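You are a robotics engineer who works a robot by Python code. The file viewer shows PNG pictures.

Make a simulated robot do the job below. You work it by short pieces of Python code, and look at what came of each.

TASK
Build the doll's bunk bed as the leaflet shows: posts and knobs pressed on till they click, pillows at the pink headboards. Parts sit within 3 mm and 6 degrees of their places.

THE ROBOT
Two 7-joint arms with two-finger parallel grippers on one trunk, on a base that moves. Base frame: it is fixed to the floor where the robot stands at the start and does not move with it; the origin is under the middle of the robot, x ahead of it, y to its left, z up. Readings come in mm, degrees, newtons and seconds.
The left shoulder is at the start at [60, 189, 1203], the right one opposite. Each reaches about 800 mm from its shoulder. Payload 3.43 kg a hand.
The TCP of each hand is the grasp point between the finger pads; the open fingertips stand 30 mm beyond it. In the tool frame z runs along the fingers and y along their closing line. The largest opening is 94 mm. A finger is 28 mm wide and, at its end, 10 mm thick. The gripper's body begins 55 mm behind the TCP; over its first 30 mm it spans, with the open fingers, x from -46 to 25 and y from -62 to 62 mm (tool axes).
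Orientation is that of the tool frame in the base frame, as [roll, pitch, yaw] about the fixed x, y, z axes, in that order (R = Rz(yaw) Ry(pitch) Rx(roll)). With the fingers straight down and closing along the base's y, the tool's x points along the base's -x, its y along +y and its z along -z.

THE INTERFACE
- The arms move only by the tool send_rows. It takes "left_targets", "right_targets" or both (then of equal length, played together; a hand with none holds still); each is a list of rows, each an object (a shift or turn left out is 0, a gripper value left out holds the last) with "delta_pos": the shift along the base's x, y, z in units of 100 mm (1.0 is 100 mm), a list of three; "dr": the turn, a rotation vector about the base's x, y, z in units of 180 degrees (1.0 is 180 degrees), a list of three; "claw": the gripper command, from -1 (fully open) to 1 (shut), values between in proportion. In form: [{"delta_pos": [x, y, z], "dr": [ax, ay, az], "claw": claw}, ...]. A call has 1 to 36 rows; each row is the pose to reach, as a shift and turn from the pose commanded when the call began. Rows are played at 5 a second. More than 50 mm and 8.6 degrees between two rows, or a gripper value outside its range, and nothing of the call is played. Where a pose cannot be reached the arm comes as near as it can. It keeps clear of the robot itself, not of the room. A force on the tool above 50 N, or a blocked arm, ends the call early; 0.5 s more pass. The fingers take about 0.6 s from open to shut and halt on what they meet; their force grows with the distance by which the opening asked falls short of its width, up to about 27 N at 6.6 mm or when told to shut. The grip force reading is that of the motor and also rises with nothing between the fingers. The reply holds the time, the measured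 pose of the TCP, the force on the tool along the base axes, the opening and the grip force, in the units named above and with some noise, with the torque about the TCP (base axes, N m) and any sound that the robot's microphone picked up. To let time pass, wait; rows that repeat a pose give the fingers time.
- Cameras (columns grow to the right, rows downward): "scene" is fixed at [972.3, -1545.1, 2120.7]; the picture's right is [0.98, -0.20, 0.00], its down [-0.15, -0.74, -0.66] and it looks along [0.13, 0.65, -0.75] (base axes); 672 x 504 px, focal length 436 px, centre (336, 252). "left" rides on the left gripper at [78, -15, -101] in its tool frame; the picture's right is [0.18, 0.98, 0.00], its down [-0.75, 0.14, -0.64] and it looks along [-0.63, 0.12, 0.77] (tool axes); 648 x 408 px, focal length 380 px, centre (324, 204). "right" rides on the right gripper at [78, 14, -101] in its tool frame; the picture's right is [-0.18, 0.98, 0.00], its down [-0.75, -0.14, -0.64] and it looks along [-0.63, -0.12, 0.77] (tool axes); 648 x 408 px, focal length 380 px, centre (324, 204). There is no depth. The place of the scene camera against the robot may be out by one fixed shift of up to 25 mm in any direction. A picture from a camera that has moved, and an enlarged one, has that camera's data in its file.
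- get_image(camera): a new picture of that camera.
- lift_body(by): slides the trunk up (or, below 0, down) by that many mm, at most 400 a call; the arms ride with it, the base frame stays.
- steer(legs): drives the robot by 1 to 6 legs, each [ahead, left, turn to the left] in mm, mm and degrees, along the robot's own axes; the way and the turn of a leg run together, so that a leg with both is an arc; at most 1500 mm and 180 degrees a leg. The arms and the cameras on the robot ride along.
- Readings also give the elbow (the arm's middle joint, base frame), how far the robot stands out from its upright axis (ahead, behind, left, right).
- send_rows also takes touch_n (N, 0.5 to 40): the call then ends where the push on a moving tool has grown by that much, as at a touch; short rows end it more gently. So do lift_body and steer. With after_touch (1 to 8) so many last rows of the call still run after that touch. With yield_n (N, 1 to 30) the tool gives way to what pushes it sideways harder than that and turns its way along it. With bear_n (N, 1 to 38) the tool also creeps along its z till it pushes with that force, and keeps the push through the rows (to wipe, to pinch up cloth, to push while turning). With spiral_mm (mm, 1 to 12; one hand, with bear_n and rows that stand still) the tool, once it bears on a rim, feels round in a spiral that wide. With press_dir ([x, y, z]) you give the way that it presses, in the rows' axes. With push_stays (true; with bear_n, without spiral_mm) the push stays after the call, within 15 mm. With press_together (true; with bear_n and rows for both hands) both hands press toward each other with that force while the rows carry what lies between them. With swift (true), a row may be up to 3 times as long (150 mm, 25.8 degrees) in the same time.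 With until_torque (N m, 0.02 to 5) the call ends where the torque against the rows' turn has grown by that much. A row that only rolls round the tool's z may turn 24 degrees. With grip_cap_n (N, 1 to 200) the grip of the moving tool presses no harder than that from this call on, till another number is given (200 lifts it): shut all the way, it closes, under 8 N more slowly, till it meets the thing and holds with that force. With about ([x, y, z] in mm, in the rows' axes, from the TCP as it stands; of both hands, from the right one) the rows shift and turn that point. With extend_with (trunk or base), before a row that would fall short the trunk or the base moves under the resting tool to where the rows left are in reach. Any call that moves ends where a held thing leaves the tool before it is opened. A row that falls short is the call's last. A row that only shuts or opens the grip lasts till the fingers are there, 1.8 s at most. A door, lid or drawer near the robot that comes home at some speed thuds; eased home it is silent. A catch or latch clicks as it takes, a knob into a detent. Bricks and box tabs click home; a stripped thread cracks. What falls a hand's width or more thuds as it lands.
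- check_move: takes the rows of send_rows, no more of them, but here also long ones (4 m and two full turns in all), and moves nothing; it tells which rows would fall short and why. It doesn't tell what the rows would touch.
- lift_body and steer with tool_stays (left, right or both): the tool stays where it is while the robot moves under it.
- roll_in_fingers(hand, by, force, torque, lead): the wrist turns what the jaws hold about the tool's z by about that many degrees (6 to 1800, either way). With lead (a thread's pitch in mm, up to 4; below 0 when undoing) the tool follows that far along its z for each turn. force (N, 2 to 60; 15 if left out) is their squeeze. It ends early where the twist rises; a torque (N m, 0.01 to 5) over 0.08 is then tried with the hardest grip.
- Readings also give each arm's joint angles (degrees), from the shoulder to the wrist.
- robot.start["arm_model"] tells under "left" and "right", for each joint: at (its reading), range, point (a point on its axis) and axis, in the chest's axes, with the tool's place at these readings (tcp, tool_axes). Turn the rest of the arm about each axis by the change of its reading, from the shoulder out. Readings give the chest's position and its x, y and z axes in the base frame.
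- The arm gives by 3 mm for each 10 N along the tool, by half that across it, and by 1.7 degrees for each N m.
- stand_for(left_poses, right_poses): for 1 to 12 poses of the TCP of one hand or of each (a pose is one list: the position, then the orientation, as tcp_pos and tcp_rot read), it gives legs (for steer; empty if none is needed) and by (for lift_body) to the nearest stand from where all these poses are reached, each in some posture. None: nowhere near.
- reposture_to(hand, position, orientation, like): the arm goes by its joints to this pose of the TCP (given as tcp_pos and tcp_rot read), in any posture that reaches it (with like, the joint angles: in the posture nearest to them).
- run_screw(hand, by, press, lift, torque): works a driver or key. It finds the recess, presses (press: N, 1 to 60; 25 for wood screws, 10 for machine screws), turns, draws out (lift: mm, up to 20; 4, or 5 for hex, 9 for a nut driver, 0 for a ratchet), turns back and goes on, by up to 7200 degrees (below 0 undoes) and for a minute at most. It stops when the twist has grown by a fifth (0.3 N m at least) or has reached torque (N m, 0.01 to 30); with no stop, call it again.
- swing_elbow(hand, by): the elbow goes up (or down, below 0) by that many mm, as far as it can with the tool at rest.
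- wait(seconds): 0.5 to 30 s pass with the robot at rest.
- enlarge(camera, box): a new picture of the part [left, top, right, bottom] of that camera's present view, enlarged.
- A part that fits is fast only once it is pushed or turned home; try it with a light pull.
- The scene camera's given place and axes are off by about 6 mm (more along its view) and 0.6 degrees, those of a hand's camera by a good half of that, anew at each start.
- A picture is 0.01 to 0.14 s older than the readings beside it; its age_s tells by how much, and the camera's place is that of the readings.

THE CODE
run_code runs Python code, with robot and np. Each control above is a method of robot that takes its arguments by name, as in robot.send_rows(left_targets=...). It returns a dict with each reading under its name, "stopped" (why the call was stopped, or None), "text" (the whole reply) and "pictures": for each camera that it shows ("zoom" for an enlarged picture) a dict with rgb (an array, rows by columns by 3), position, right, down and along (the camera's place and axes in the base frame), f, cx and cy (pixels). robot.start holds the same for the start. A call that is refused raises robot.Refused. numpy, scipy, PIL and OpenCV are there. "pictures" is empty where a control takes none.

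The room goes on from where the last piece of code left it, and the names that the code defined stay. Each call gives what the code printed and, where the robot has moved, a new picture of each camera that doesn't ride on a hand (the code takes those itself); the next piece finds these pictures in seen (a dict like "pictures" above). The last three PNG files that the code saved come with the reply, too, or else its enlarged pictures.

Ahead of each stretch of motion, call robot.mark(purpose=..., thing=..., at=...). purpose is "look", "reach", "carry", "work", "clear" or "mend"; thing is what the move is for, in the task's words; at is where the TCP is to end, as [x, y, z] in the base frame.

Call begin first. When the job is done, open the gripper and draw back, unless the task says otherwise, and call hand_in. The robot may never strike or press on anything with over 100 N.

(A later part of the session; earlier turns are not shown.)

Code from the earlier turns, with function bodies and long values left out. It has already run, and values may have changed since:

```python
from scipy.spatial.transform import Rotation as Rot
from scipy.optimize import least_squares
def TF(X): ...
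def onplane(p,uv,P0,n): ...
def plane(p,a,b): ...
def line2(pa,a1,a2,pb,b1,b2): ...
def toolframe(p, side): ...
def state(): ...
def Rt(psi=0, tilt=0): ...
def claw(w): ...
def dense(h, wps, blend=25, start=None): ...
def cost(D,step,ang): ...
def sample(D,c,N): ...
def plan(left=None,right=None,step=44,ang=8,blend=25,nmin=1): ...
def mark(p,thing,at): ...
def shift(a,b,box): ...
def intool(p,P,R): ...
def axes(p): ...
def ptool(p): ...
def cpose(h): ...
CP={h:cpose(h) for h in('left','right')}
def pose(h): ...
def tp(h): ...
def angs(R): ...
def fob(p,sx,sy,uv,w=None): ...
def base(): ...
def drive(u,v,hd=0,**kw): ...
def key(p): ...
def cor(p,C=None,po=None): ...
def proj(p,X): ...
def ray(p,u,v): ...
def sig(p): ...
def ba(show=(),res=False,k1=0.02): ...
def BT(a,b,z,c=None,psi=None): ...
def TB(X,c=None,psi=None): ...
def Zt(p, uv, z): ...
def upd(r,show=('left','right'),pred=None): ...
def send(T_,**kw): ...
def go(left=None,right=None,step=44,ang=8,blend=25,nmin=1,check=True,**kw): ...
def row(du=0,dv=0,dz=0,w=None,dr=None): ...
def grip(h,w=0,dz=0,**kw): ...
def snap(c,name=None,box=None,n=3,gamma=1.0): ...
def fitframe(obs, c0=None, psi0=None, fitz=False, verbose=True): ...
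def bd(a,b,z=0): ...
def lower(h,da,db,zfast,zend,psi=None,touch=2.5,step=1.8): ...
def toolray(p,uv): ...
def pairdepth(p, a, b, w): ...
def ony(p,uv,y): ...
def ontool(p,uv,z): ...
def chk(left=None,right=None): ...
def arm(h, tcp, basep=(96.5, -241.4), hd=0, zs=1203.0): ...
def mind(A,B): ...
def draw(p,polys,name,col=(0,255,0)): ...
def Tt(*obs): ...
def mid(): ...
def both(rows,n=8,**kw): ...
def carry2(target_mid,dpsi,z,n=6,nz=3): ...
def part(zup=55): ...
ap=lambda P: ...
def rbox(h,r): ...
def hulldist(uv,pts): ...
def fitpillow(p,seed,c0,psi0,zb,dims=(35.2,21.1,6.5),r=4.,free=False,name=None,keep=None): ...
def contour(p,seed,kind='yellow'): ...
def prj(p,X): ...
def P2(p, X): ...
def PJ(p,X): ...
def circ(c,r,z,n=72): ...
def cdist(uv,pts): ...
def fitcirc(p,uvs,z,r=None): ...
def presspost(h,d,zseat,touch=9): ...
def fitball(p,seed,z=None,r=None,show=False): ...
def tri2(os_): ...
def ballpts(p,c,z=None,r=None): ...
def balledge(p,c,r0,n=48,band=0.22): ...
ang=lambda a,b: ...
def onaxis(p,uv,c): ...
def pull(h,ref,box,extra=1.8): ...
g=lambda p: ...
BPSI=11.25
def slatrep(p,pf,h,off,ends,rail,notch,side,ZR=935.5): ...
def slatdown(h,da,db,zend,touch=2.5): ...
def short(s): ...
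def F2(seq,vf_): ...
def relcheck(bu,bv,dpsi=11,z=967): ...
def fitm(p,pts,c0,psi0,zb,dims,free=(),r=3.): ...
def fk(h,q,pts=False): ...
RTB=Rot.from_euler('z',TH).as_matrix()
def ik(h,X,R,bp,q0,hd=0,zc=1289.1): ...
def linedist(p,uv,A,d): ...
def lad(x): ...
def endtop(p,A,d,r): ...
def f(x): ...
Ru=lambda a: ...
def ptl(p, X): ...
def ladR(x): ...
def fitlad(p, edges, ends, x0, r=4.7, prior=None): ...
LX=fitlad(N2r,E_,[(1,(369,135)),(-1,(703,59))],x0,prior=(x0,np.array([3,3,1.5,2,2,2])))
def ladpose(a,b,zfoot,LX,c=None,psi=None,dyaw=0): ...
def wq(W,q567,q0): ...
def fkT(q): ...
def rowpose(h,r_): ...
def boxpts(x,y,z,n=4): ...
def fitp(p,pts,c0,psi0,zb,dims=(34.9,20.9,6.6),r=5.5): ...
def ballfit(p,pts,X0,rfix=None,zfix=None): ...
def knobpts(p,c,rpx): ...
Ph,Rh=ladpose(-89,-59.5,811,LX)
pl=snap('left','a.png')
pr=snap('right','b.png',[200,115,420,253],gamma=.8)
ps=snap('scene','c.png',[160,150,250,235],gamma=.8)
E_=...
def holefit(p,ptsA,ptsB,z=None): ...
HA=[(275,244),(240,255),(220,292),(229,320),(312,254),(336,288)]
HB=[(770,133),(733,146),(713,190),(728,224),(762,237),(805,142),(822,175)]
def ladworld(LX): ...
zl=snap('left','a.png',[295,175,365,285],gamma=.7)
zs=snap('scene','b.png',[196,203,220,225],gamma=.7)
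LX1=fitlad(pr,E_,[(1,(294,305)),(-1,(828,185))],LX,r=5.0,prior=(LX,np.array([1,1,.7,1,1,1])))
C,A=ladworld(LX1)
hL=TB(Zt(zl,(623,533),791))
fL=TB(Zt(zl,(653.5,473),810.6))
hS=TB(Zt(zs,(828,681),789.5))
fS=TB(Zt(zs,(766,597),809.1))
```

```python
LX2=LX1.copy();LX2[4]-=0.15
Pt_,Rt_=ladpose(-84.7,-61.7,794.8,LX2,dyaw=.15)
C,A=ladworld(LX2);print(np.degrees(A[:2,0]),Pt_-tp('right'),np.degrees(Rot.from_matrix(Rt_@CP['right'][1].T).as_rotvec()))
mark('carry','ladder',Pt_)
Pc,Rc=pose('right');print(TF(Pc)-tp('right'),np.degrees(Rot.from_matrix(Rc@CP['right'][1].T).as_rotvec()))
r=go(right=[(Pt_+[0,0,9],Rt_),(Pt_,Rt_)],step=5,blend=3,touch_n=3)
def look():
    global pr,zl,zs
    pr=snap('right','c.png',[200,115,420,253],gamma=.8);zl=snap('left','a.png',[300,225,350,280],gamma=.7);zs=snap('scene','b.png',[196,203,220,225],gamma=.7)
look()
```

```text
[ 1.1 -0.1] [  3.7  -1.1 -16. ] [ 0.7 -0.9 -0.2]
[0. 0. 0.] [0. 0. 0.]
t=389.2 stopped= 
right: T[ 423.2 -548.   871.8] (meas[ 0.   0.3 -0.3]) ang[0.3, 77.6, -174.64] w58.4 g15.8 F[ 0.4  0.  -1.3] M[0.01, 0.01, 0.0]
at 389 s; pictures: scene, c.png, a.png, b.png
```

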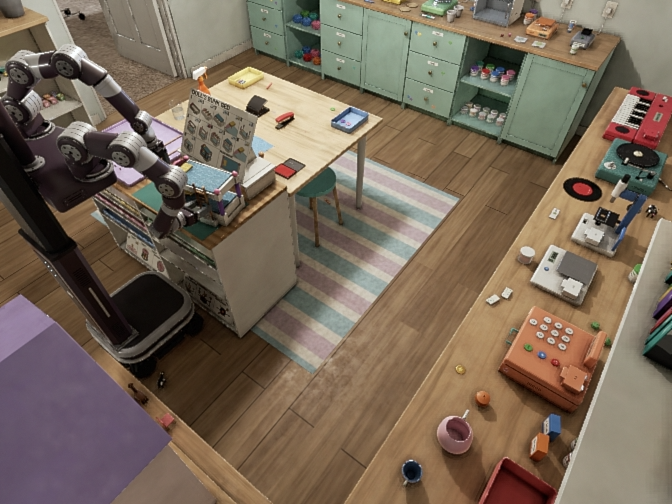

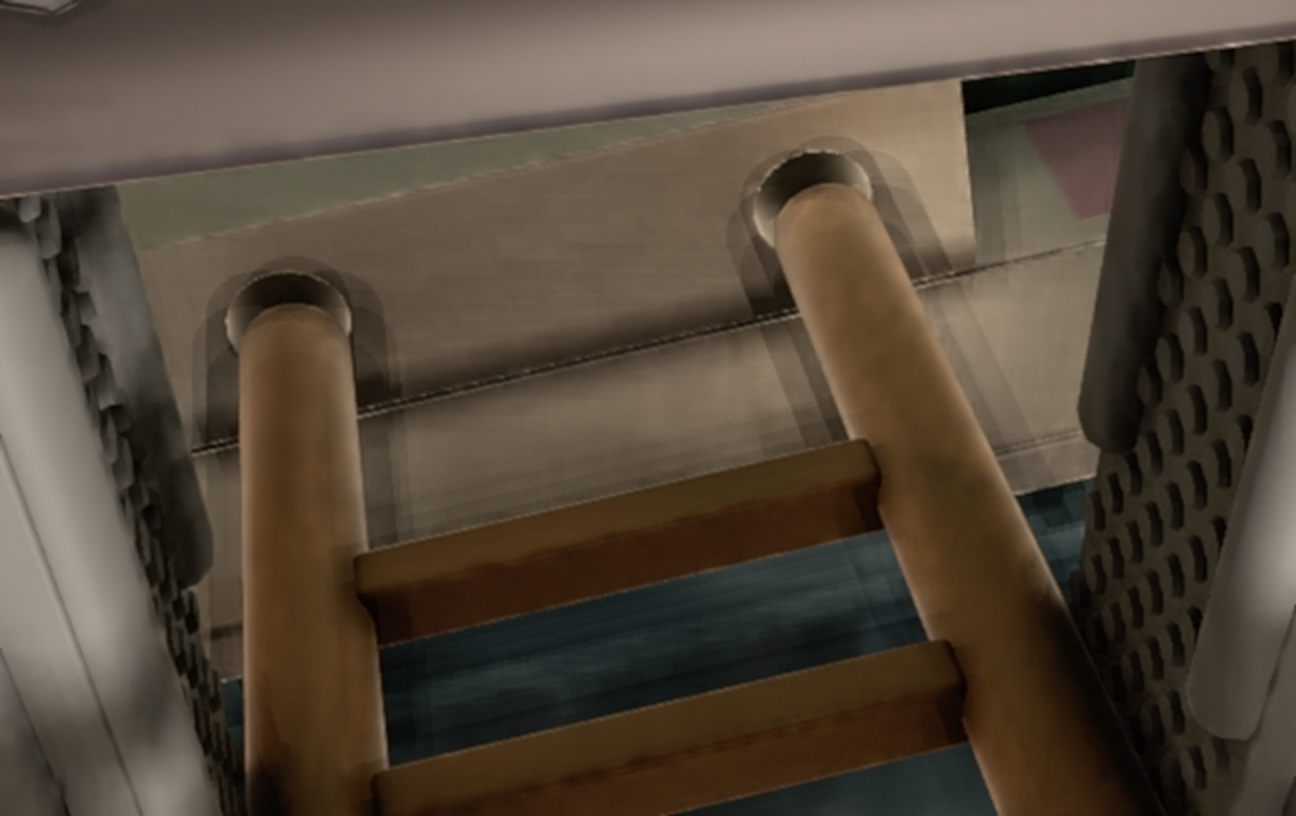

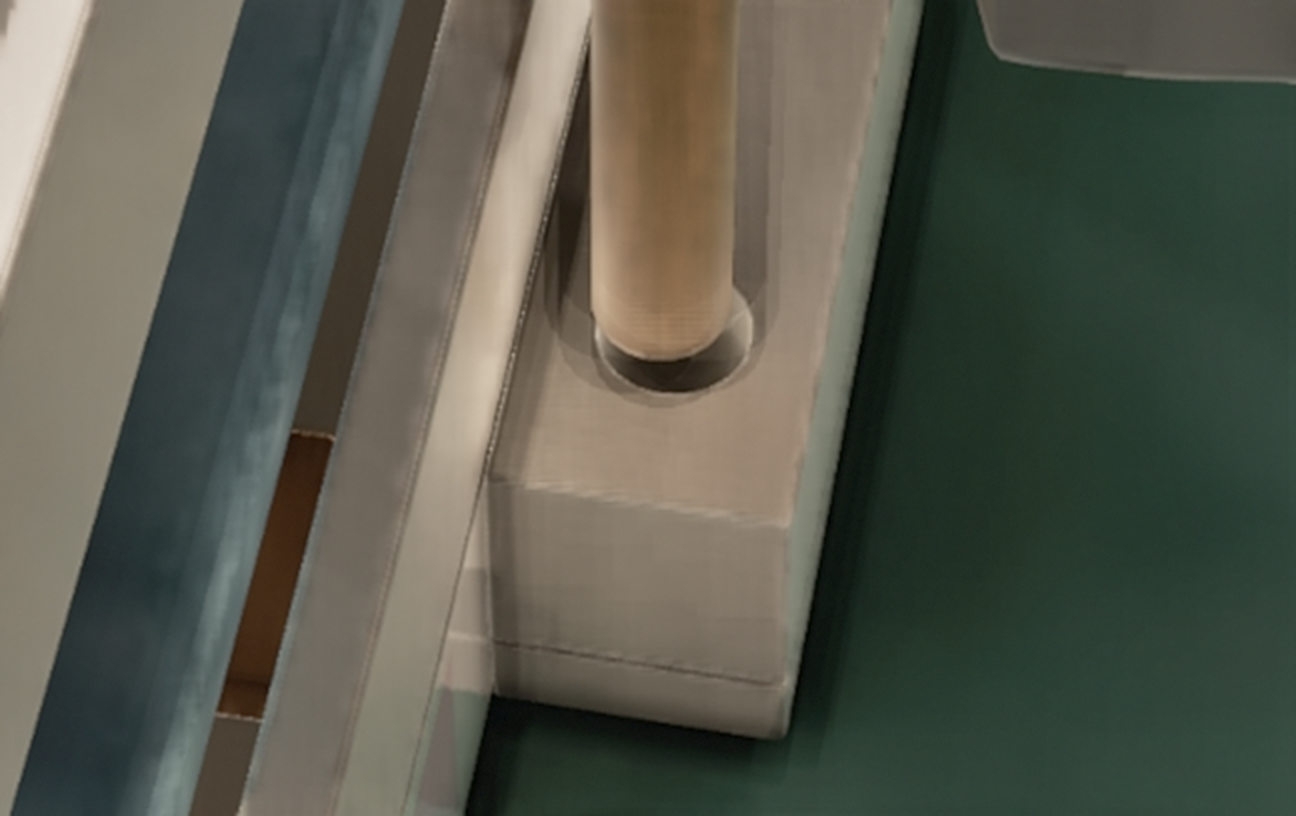

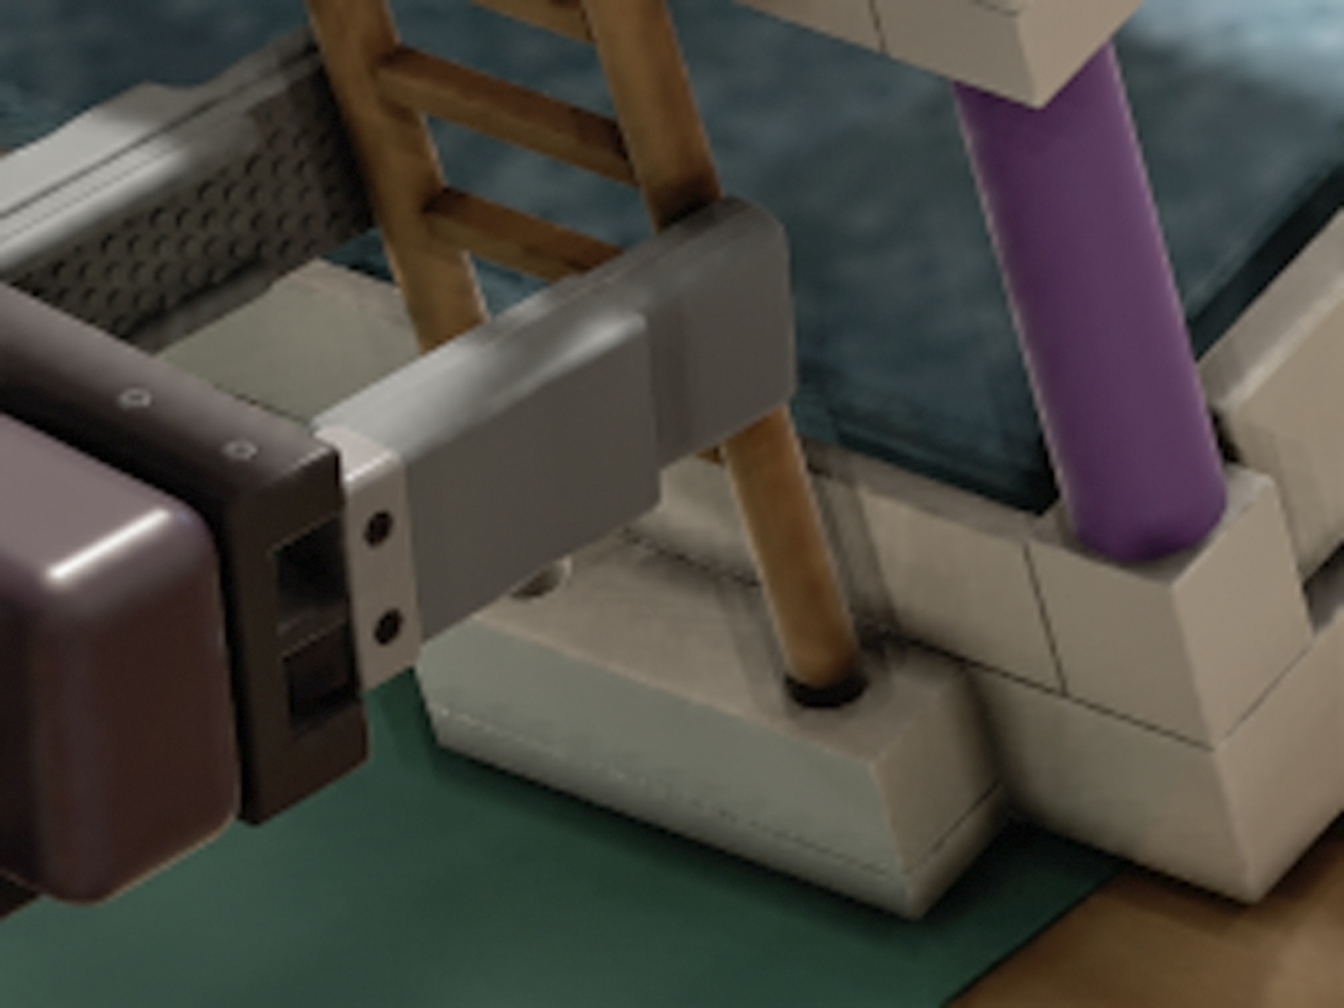

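```python
HA=[(285,271),(248,283),(226,322),(232,345),(325,281),(351,318)];HB=[(818,150),(778,165),(754,212),(765,241),(855,160),(873,195)]
hx=holefit(pr,HA,HB,790.8)
C,A=ladworld(LX2);print('feet mid',np.round(TB(C),2),'up',np.round(np.degrees(A[:2,0]),2),'yaw',np.degrees(np.arctan2(A[1,2],A[0,2])))
hL=TB(Zt(zl,(674,333),791));fL=TB(Zt(zl,(662.5,304),C[2]));print('left corr',np.round(hL-fL,2))
hS=TB(Zt(zs,(828,681),789.5));fS=TB(Zt(zs,(825,664),C[2]-1.5));print('scene corr',np.round(hS-fS,2))
```

```text
holes [-84.9 -62.  791. ] yaw 11.46 r 5.69 [ 0.   0.  -0.  -0.1  0.   0.  -0.   0.   0.   0.1  0.  -0.1  0. ]
feet mid [-84.4 -61.7 794.6] up [-0.2  0.1] yaw 11.22324835812964
left corr [-0.8 -0.1 -3.6]
scene corr [ 0.2  0.6 -3.6]
at 389 s; pictures: none, as the robot has not moved
```

```python
d=bd(-0.65,-0.15);z0=tp('right')[2]
mark('carry','ladder',tp('right')+[d[0],d[1],-27.5])
rows=[row(d[0]*s,d[1]*s,-z) for s,z in[(.8,1),(1,2.5),(1,4),(1,6),(1,9),(1,13),(1,17),(1,21),(1,24),(1,26),(1,27.5),(1,29),(1,30.5),(1,32)]]
r=send({'right_targets':rows},touch_n=3)
print('went down',z0-tp('right')[2]);C,A=ladworld(LX2);print(np.round(TB(C),2),np.round(np.degrees(A[:2,0]),2))
look()
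```

```text
t=391.9 stopped=stopped in row 11 (right hand): the force on the tool changed by as much as was asked; the commanded pose now  
right: T[ 423.1 -547.9  847.9] (meas[0.2 0.4 0. ]) ang[-0.16, 77.67, -175.15] w58.4 g16.0 F[ 0.  -0.1  0. ] M[0.04, -0.03, 0.03]
went down 23.92501314829144
[-84.4 -61.5 770.8] [-0.2 -0. ]
at 392 s; pictures: scene, c.png, a.png, b.png
```

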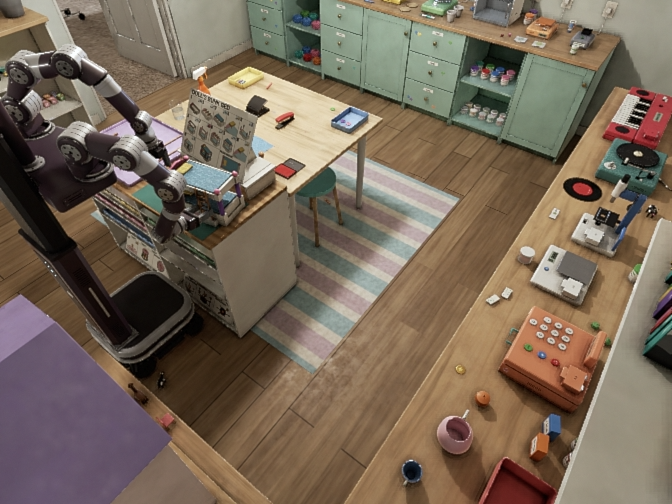

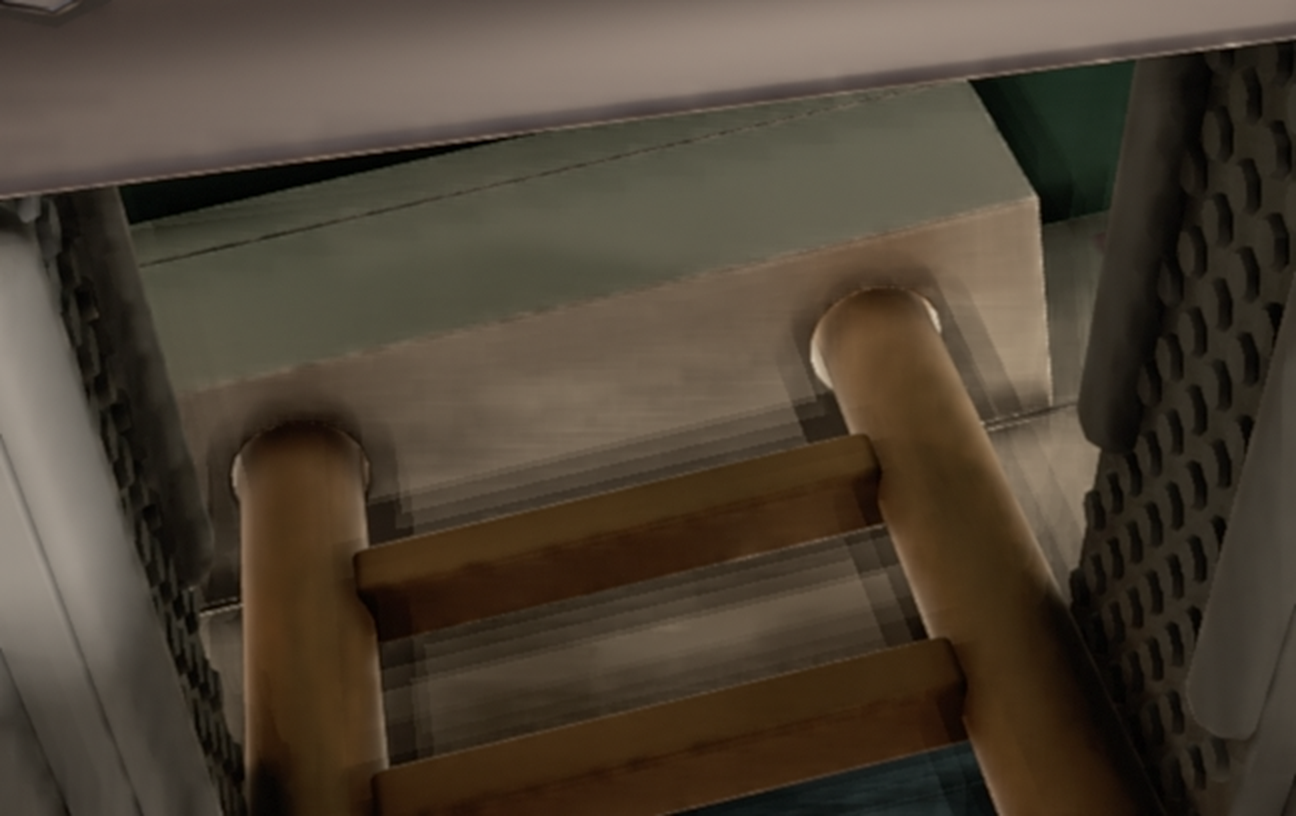

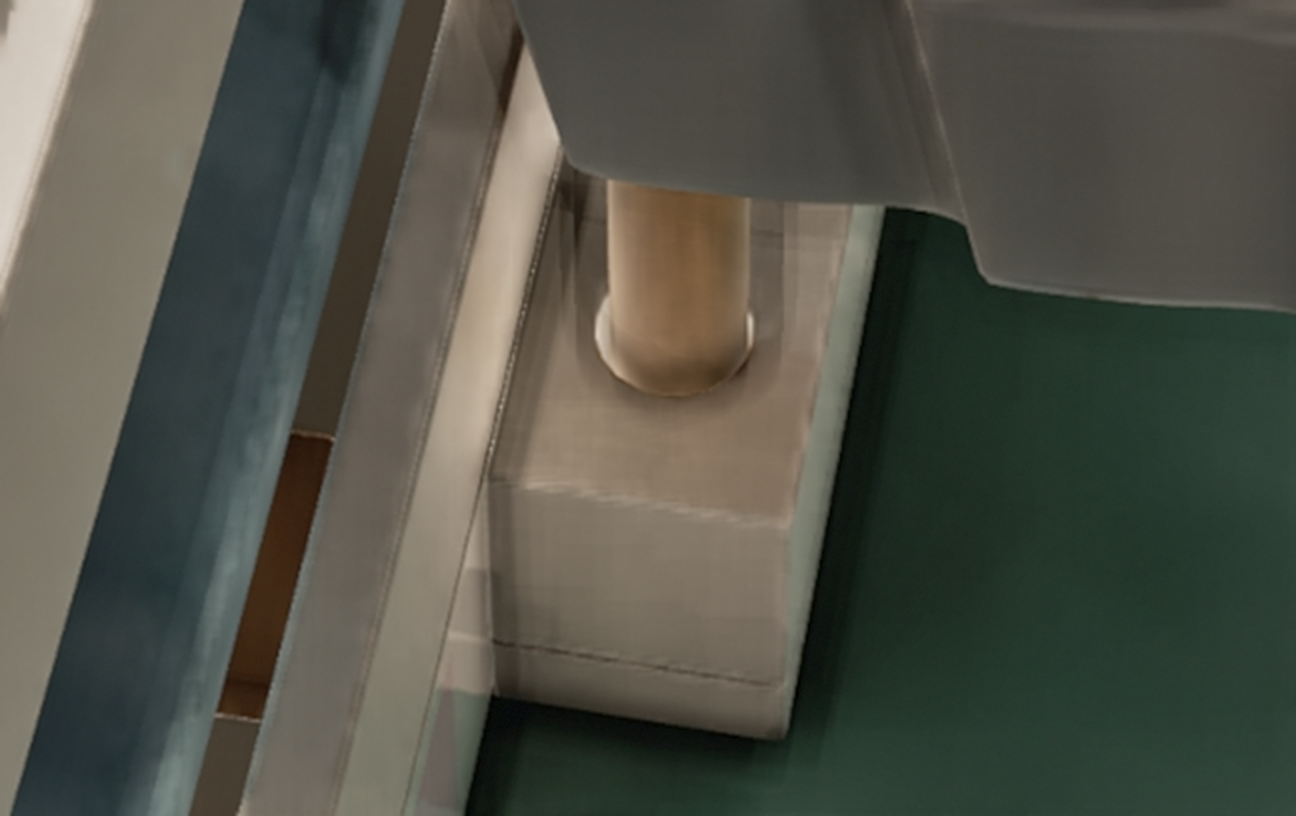

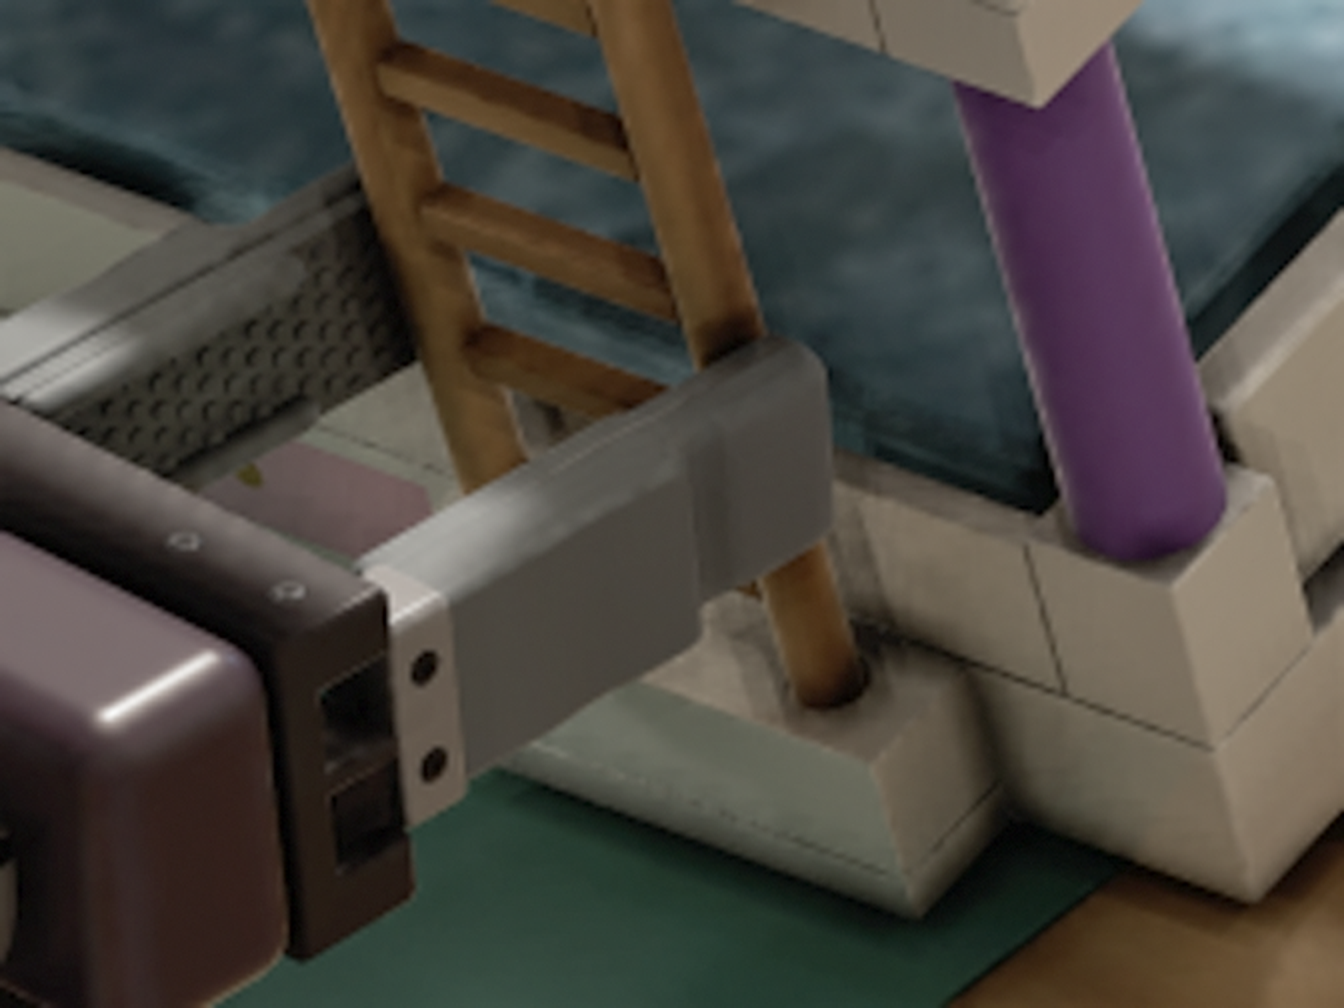

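```python
mark('clear','ladder',tp('right')+np.r_[bd(-70,0)[:2],14])
r=send({'right_targets':[row(0,0,-1.1),row(0,0,-1.1,w=63),row(0,0,-1.1,w=78)]})
zs0=snap('scene',None,[196,203,220,225],gamma=.7)
dz_=TF(CP['right'][1][:,2]);print(dz_)
r=go(right=[(tp('right')-dz_*70,CP['right'][1],84)],step=22)
look();ps=snap('scene','c.png',[160,150,250,235],gamma=.8);pl=snap('left','a.png',[290,125,380,285],gamma=.7)
```

```text
t=392.9 stopped= {'left_mean force': [0.15, -0.19, 0.13], 'right_mean force': [0.32, 0.03, 0.02]}
right: T[ 423.4 -548.1  846.8] (meas[ 0.3 -0.3  0. ]) ang[-0.39, 77.61, -175.33] w78.6 g0.1 F[ 0.2 -0.1  0.4] M[0.02, -0.03, 0.01]
[ 1.   0.1 -0.2]
t=395.1 stopped= 
right: T[ 355.7 -553.2  862.1] (meas[0.4 0.8 0.2]) ang[-0.06, 77.65, -174.92] w84.7 g0.1 F[-0.2 -0.2 -0.5] M[0.02, -0.02, 0.01]
at 395 s; pictures: scene, b.png, c.png, a.png
```

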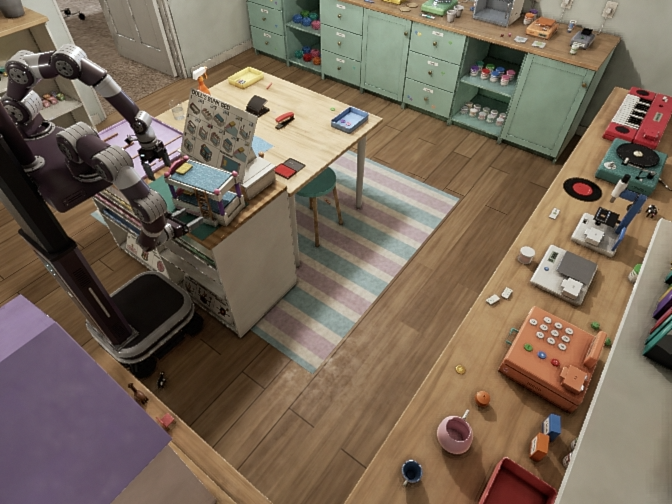

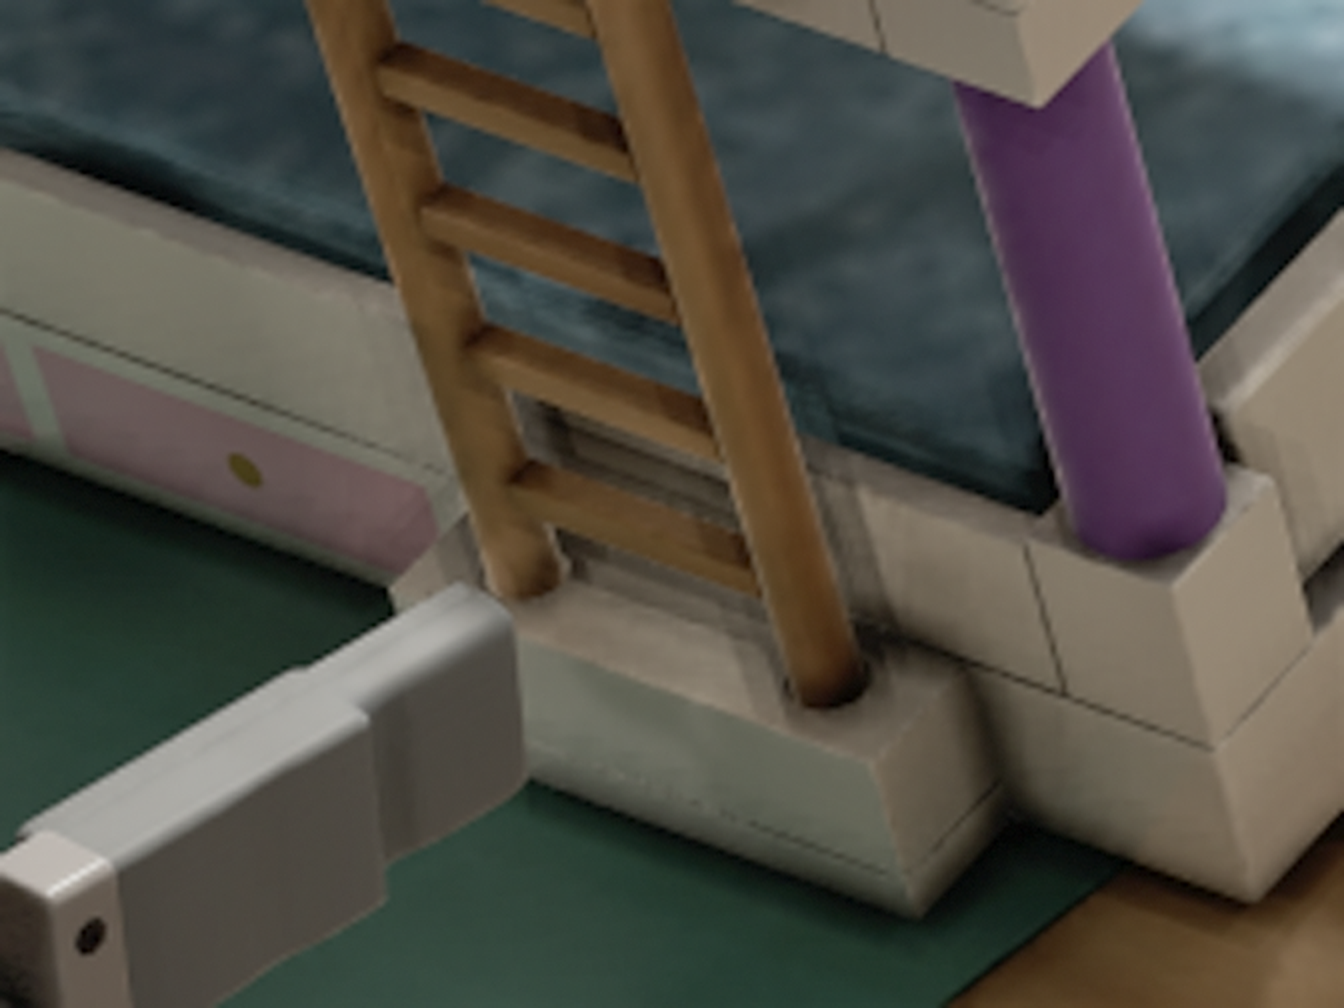

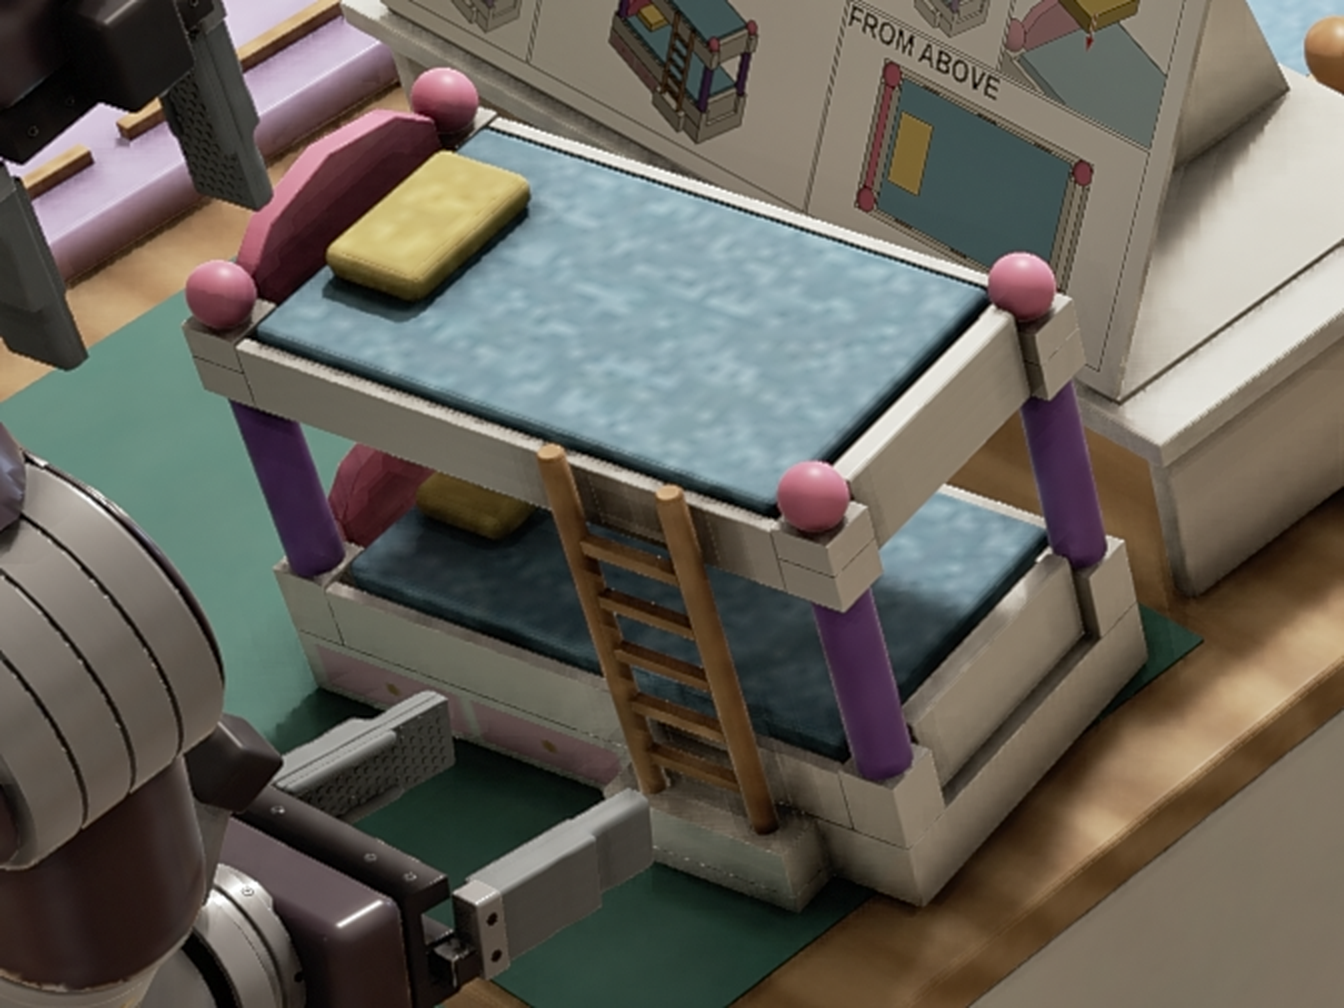

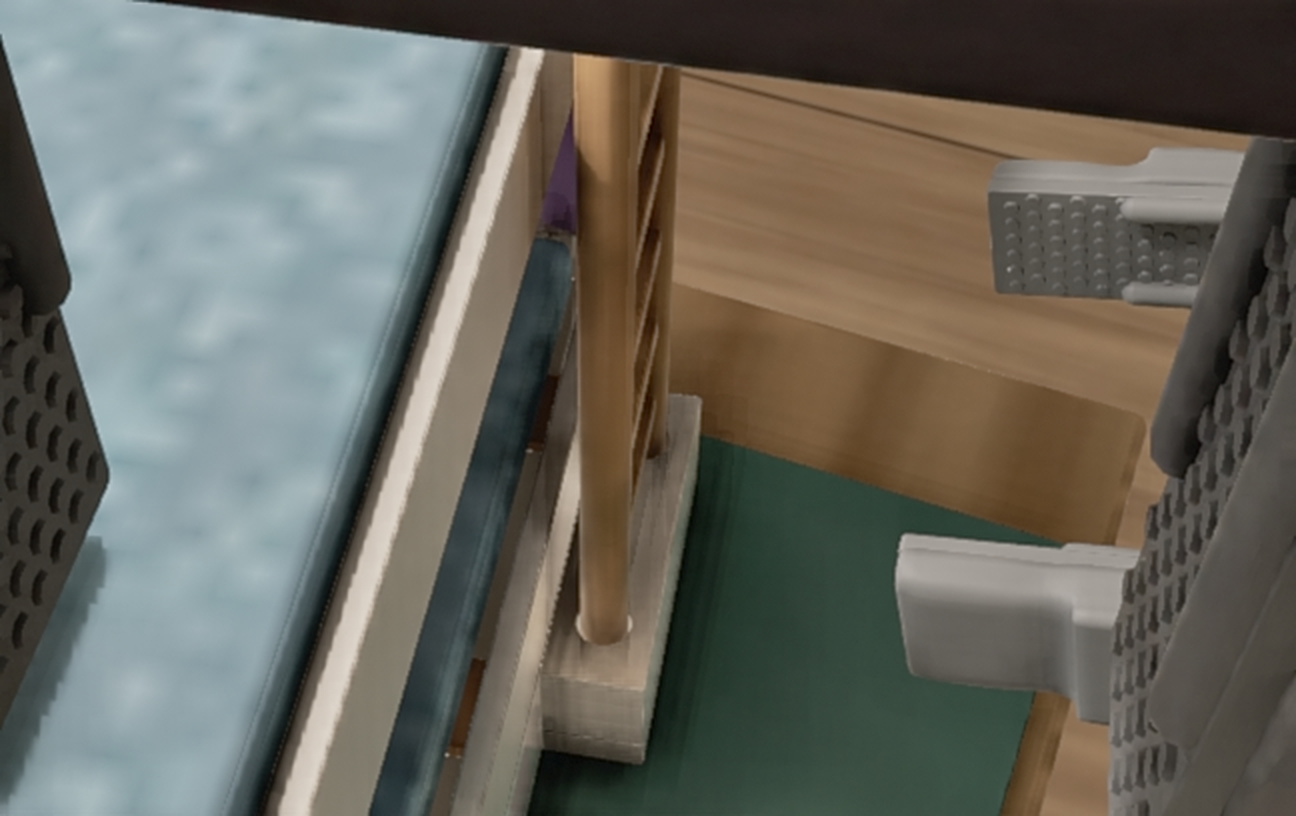

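```python
Z1s=ps
cF,pF=fitframe([(ps,(-62.8,127.7,945),(221,294)),(ps,(-62.8,-127.7,945),(813,496)),(ps,(62.8,-127.7,945),(1022,286)),(ps,(62.8,127.7,945),(444,100))])
print('ladder tops',[TB(Zt(ps,uv,770.5-1.5+175.6),cF,pF) for uv in[(551,453),(670,492)]])
for uv in[(604,600),(605,300),(605,70)]:
    o,d=ray(cor(pl,None,{}),*uv);o=TB(TF(o));d=TF(d);s=np.radians(BPSI);d=np.array([d[0]*np.cos(s)+d[1]*np.sin(s),-d[0]*np.sin(s)+d[1]*np.cos(s),d[2]]);t=(-37.3-o[1])/d[1];print('rail in left view',o+t*d)
zp=snap('scene','a.png',[170,152,206,182],gamma=.7)
pr=snap('right','b.png',gamma=.6);pl2=snap('left','c.png',[0,170,270,380],gamma=.8)
```

```text
frame [ 520.2 -469.9] 11.42 dz 0.0 res [[0.1, 0.0], [-0.0, -0.1], [-0.2, 0.0], [0.1, 0.1]]
ladder tops [array([-82.8, -32.4, 944.6]), array([-82. , -82. , 944.6])]
rail in left view [-85.8 -37.3 798.7]
rail in left view [-85.7 -37.3 887.9]
rail in left view [-85.5 -37.3 938.1]
at 395 s; pictures: a.png, b.png, c.png
```

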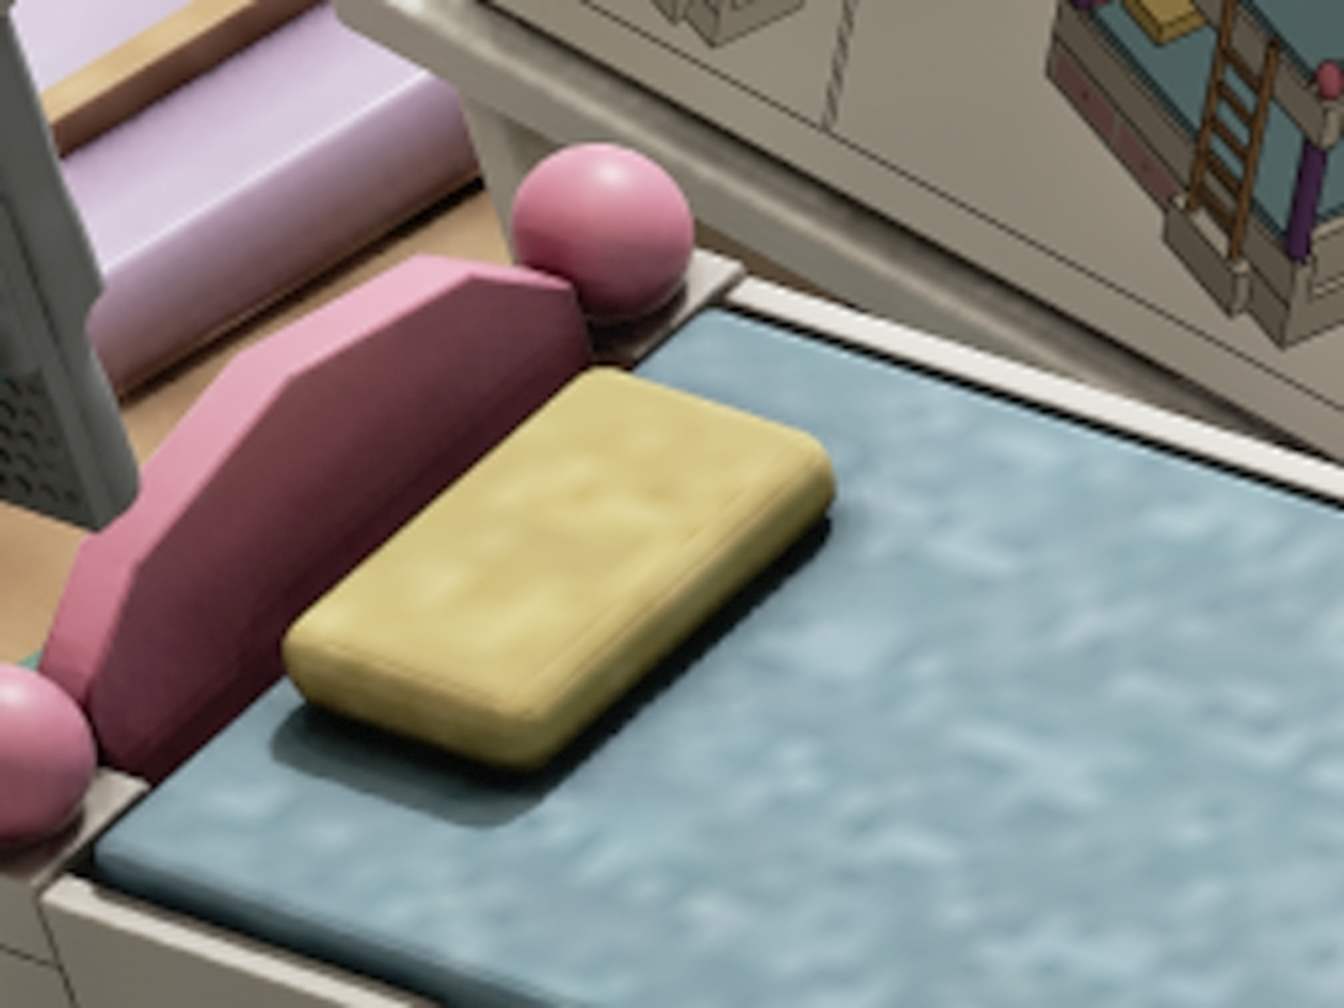

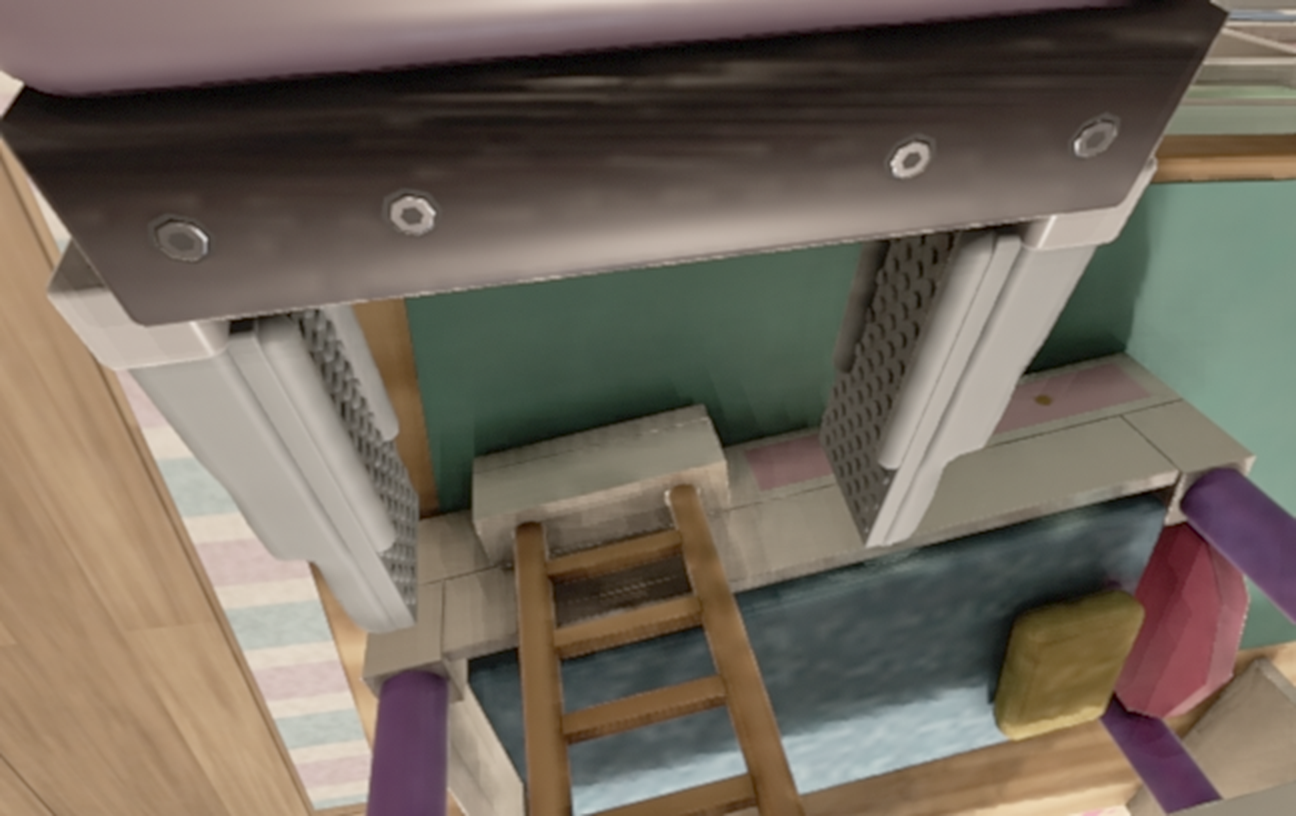

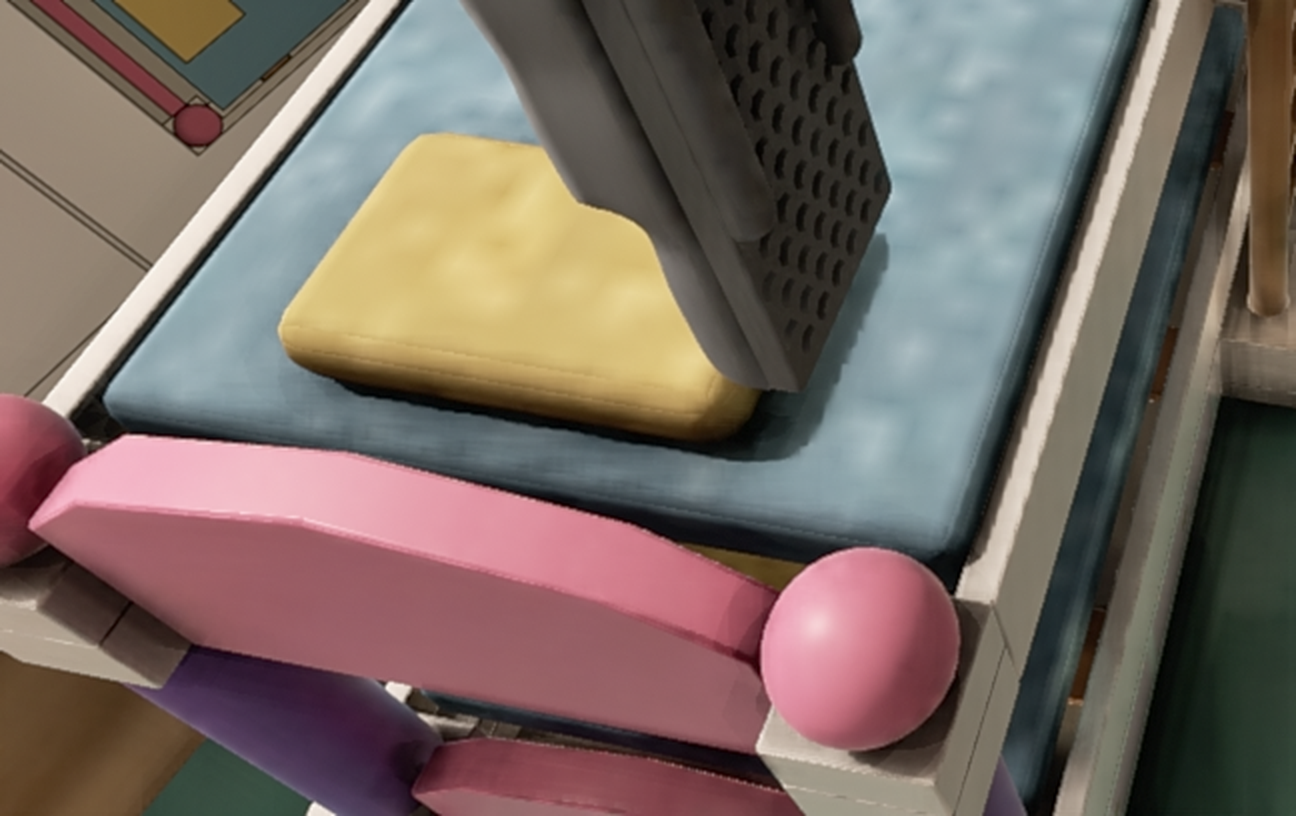

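```python
U_s=np.array([(285,650),(295,624),(400,531),(500,445),(580,374),(602,366),(700,396),(810,435),(835,480),(828,505),(720,598),(620,688),(550,755),(520,769),(420,742),(310,702)],float)
U_l=np.array([(279,328),(292,300),(350,225),(410,145),(435,134),(530,146),(290,355),(320,375),(450,400),(600,426),(700,440),(740,428),(758,397)],float)
kn,_=ballfit(pl2,[(761,655),(790,577),(865,547),(935,580),(960,640),(930,720),(860,750),(790,722)],BT(-62.8,127.7,946.5),rfix=11.6);print('NH knob in left view',TB(kn[:3]))
offL=TB(kn[:3])-[-62.8,127.7,946.5]
for dzp in(-8,-7,-6,-5):
    xs,rs=fitp(zp,U_s,BT(0,85,0)[:2],11,945+dzp,dims=(35,21,7));xl,rl=fitp(pl2,U_l,BT(0,85,0)[:2],11,kn[2]+dzp,dims=(35,21,7))
    print(dzp,'scene',TB(np.r_[xs[:2],0],cF,pF)[:2],round(xs[2],1),round(abs(rs).mean(),1),'left',TB(np.r_[xl[:2],0])[:2]-offL[:2],round(xl[2],1),round(abs(rl).mean(),1))
zr=snap('right','a.png',[470,170,648,408],gamma=.6);zq=snap('scene','b.png',[176,180,208,204],gamma=.55)
```

```text
NH knob in left view [-65.5 128.  951.5]
-8 scene [ 1.8 87. ] 11.4 4.1 left [-1.8 82.8] 11.7 5.3
-7 scene [ 0.9 86. ] 11.4 4.3 left [-2.5 83.3] 11.7 6.0
-6 scene [-0.  84.9] 11.5 4.5 left [-3.3 83.8] 11.8 6.7
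-5 scene [-0.9 83.8] 11.5 4.6 left [-4.2 84.2] 11.9 7.3
at 395 s; pictures: a.png, b.png
```

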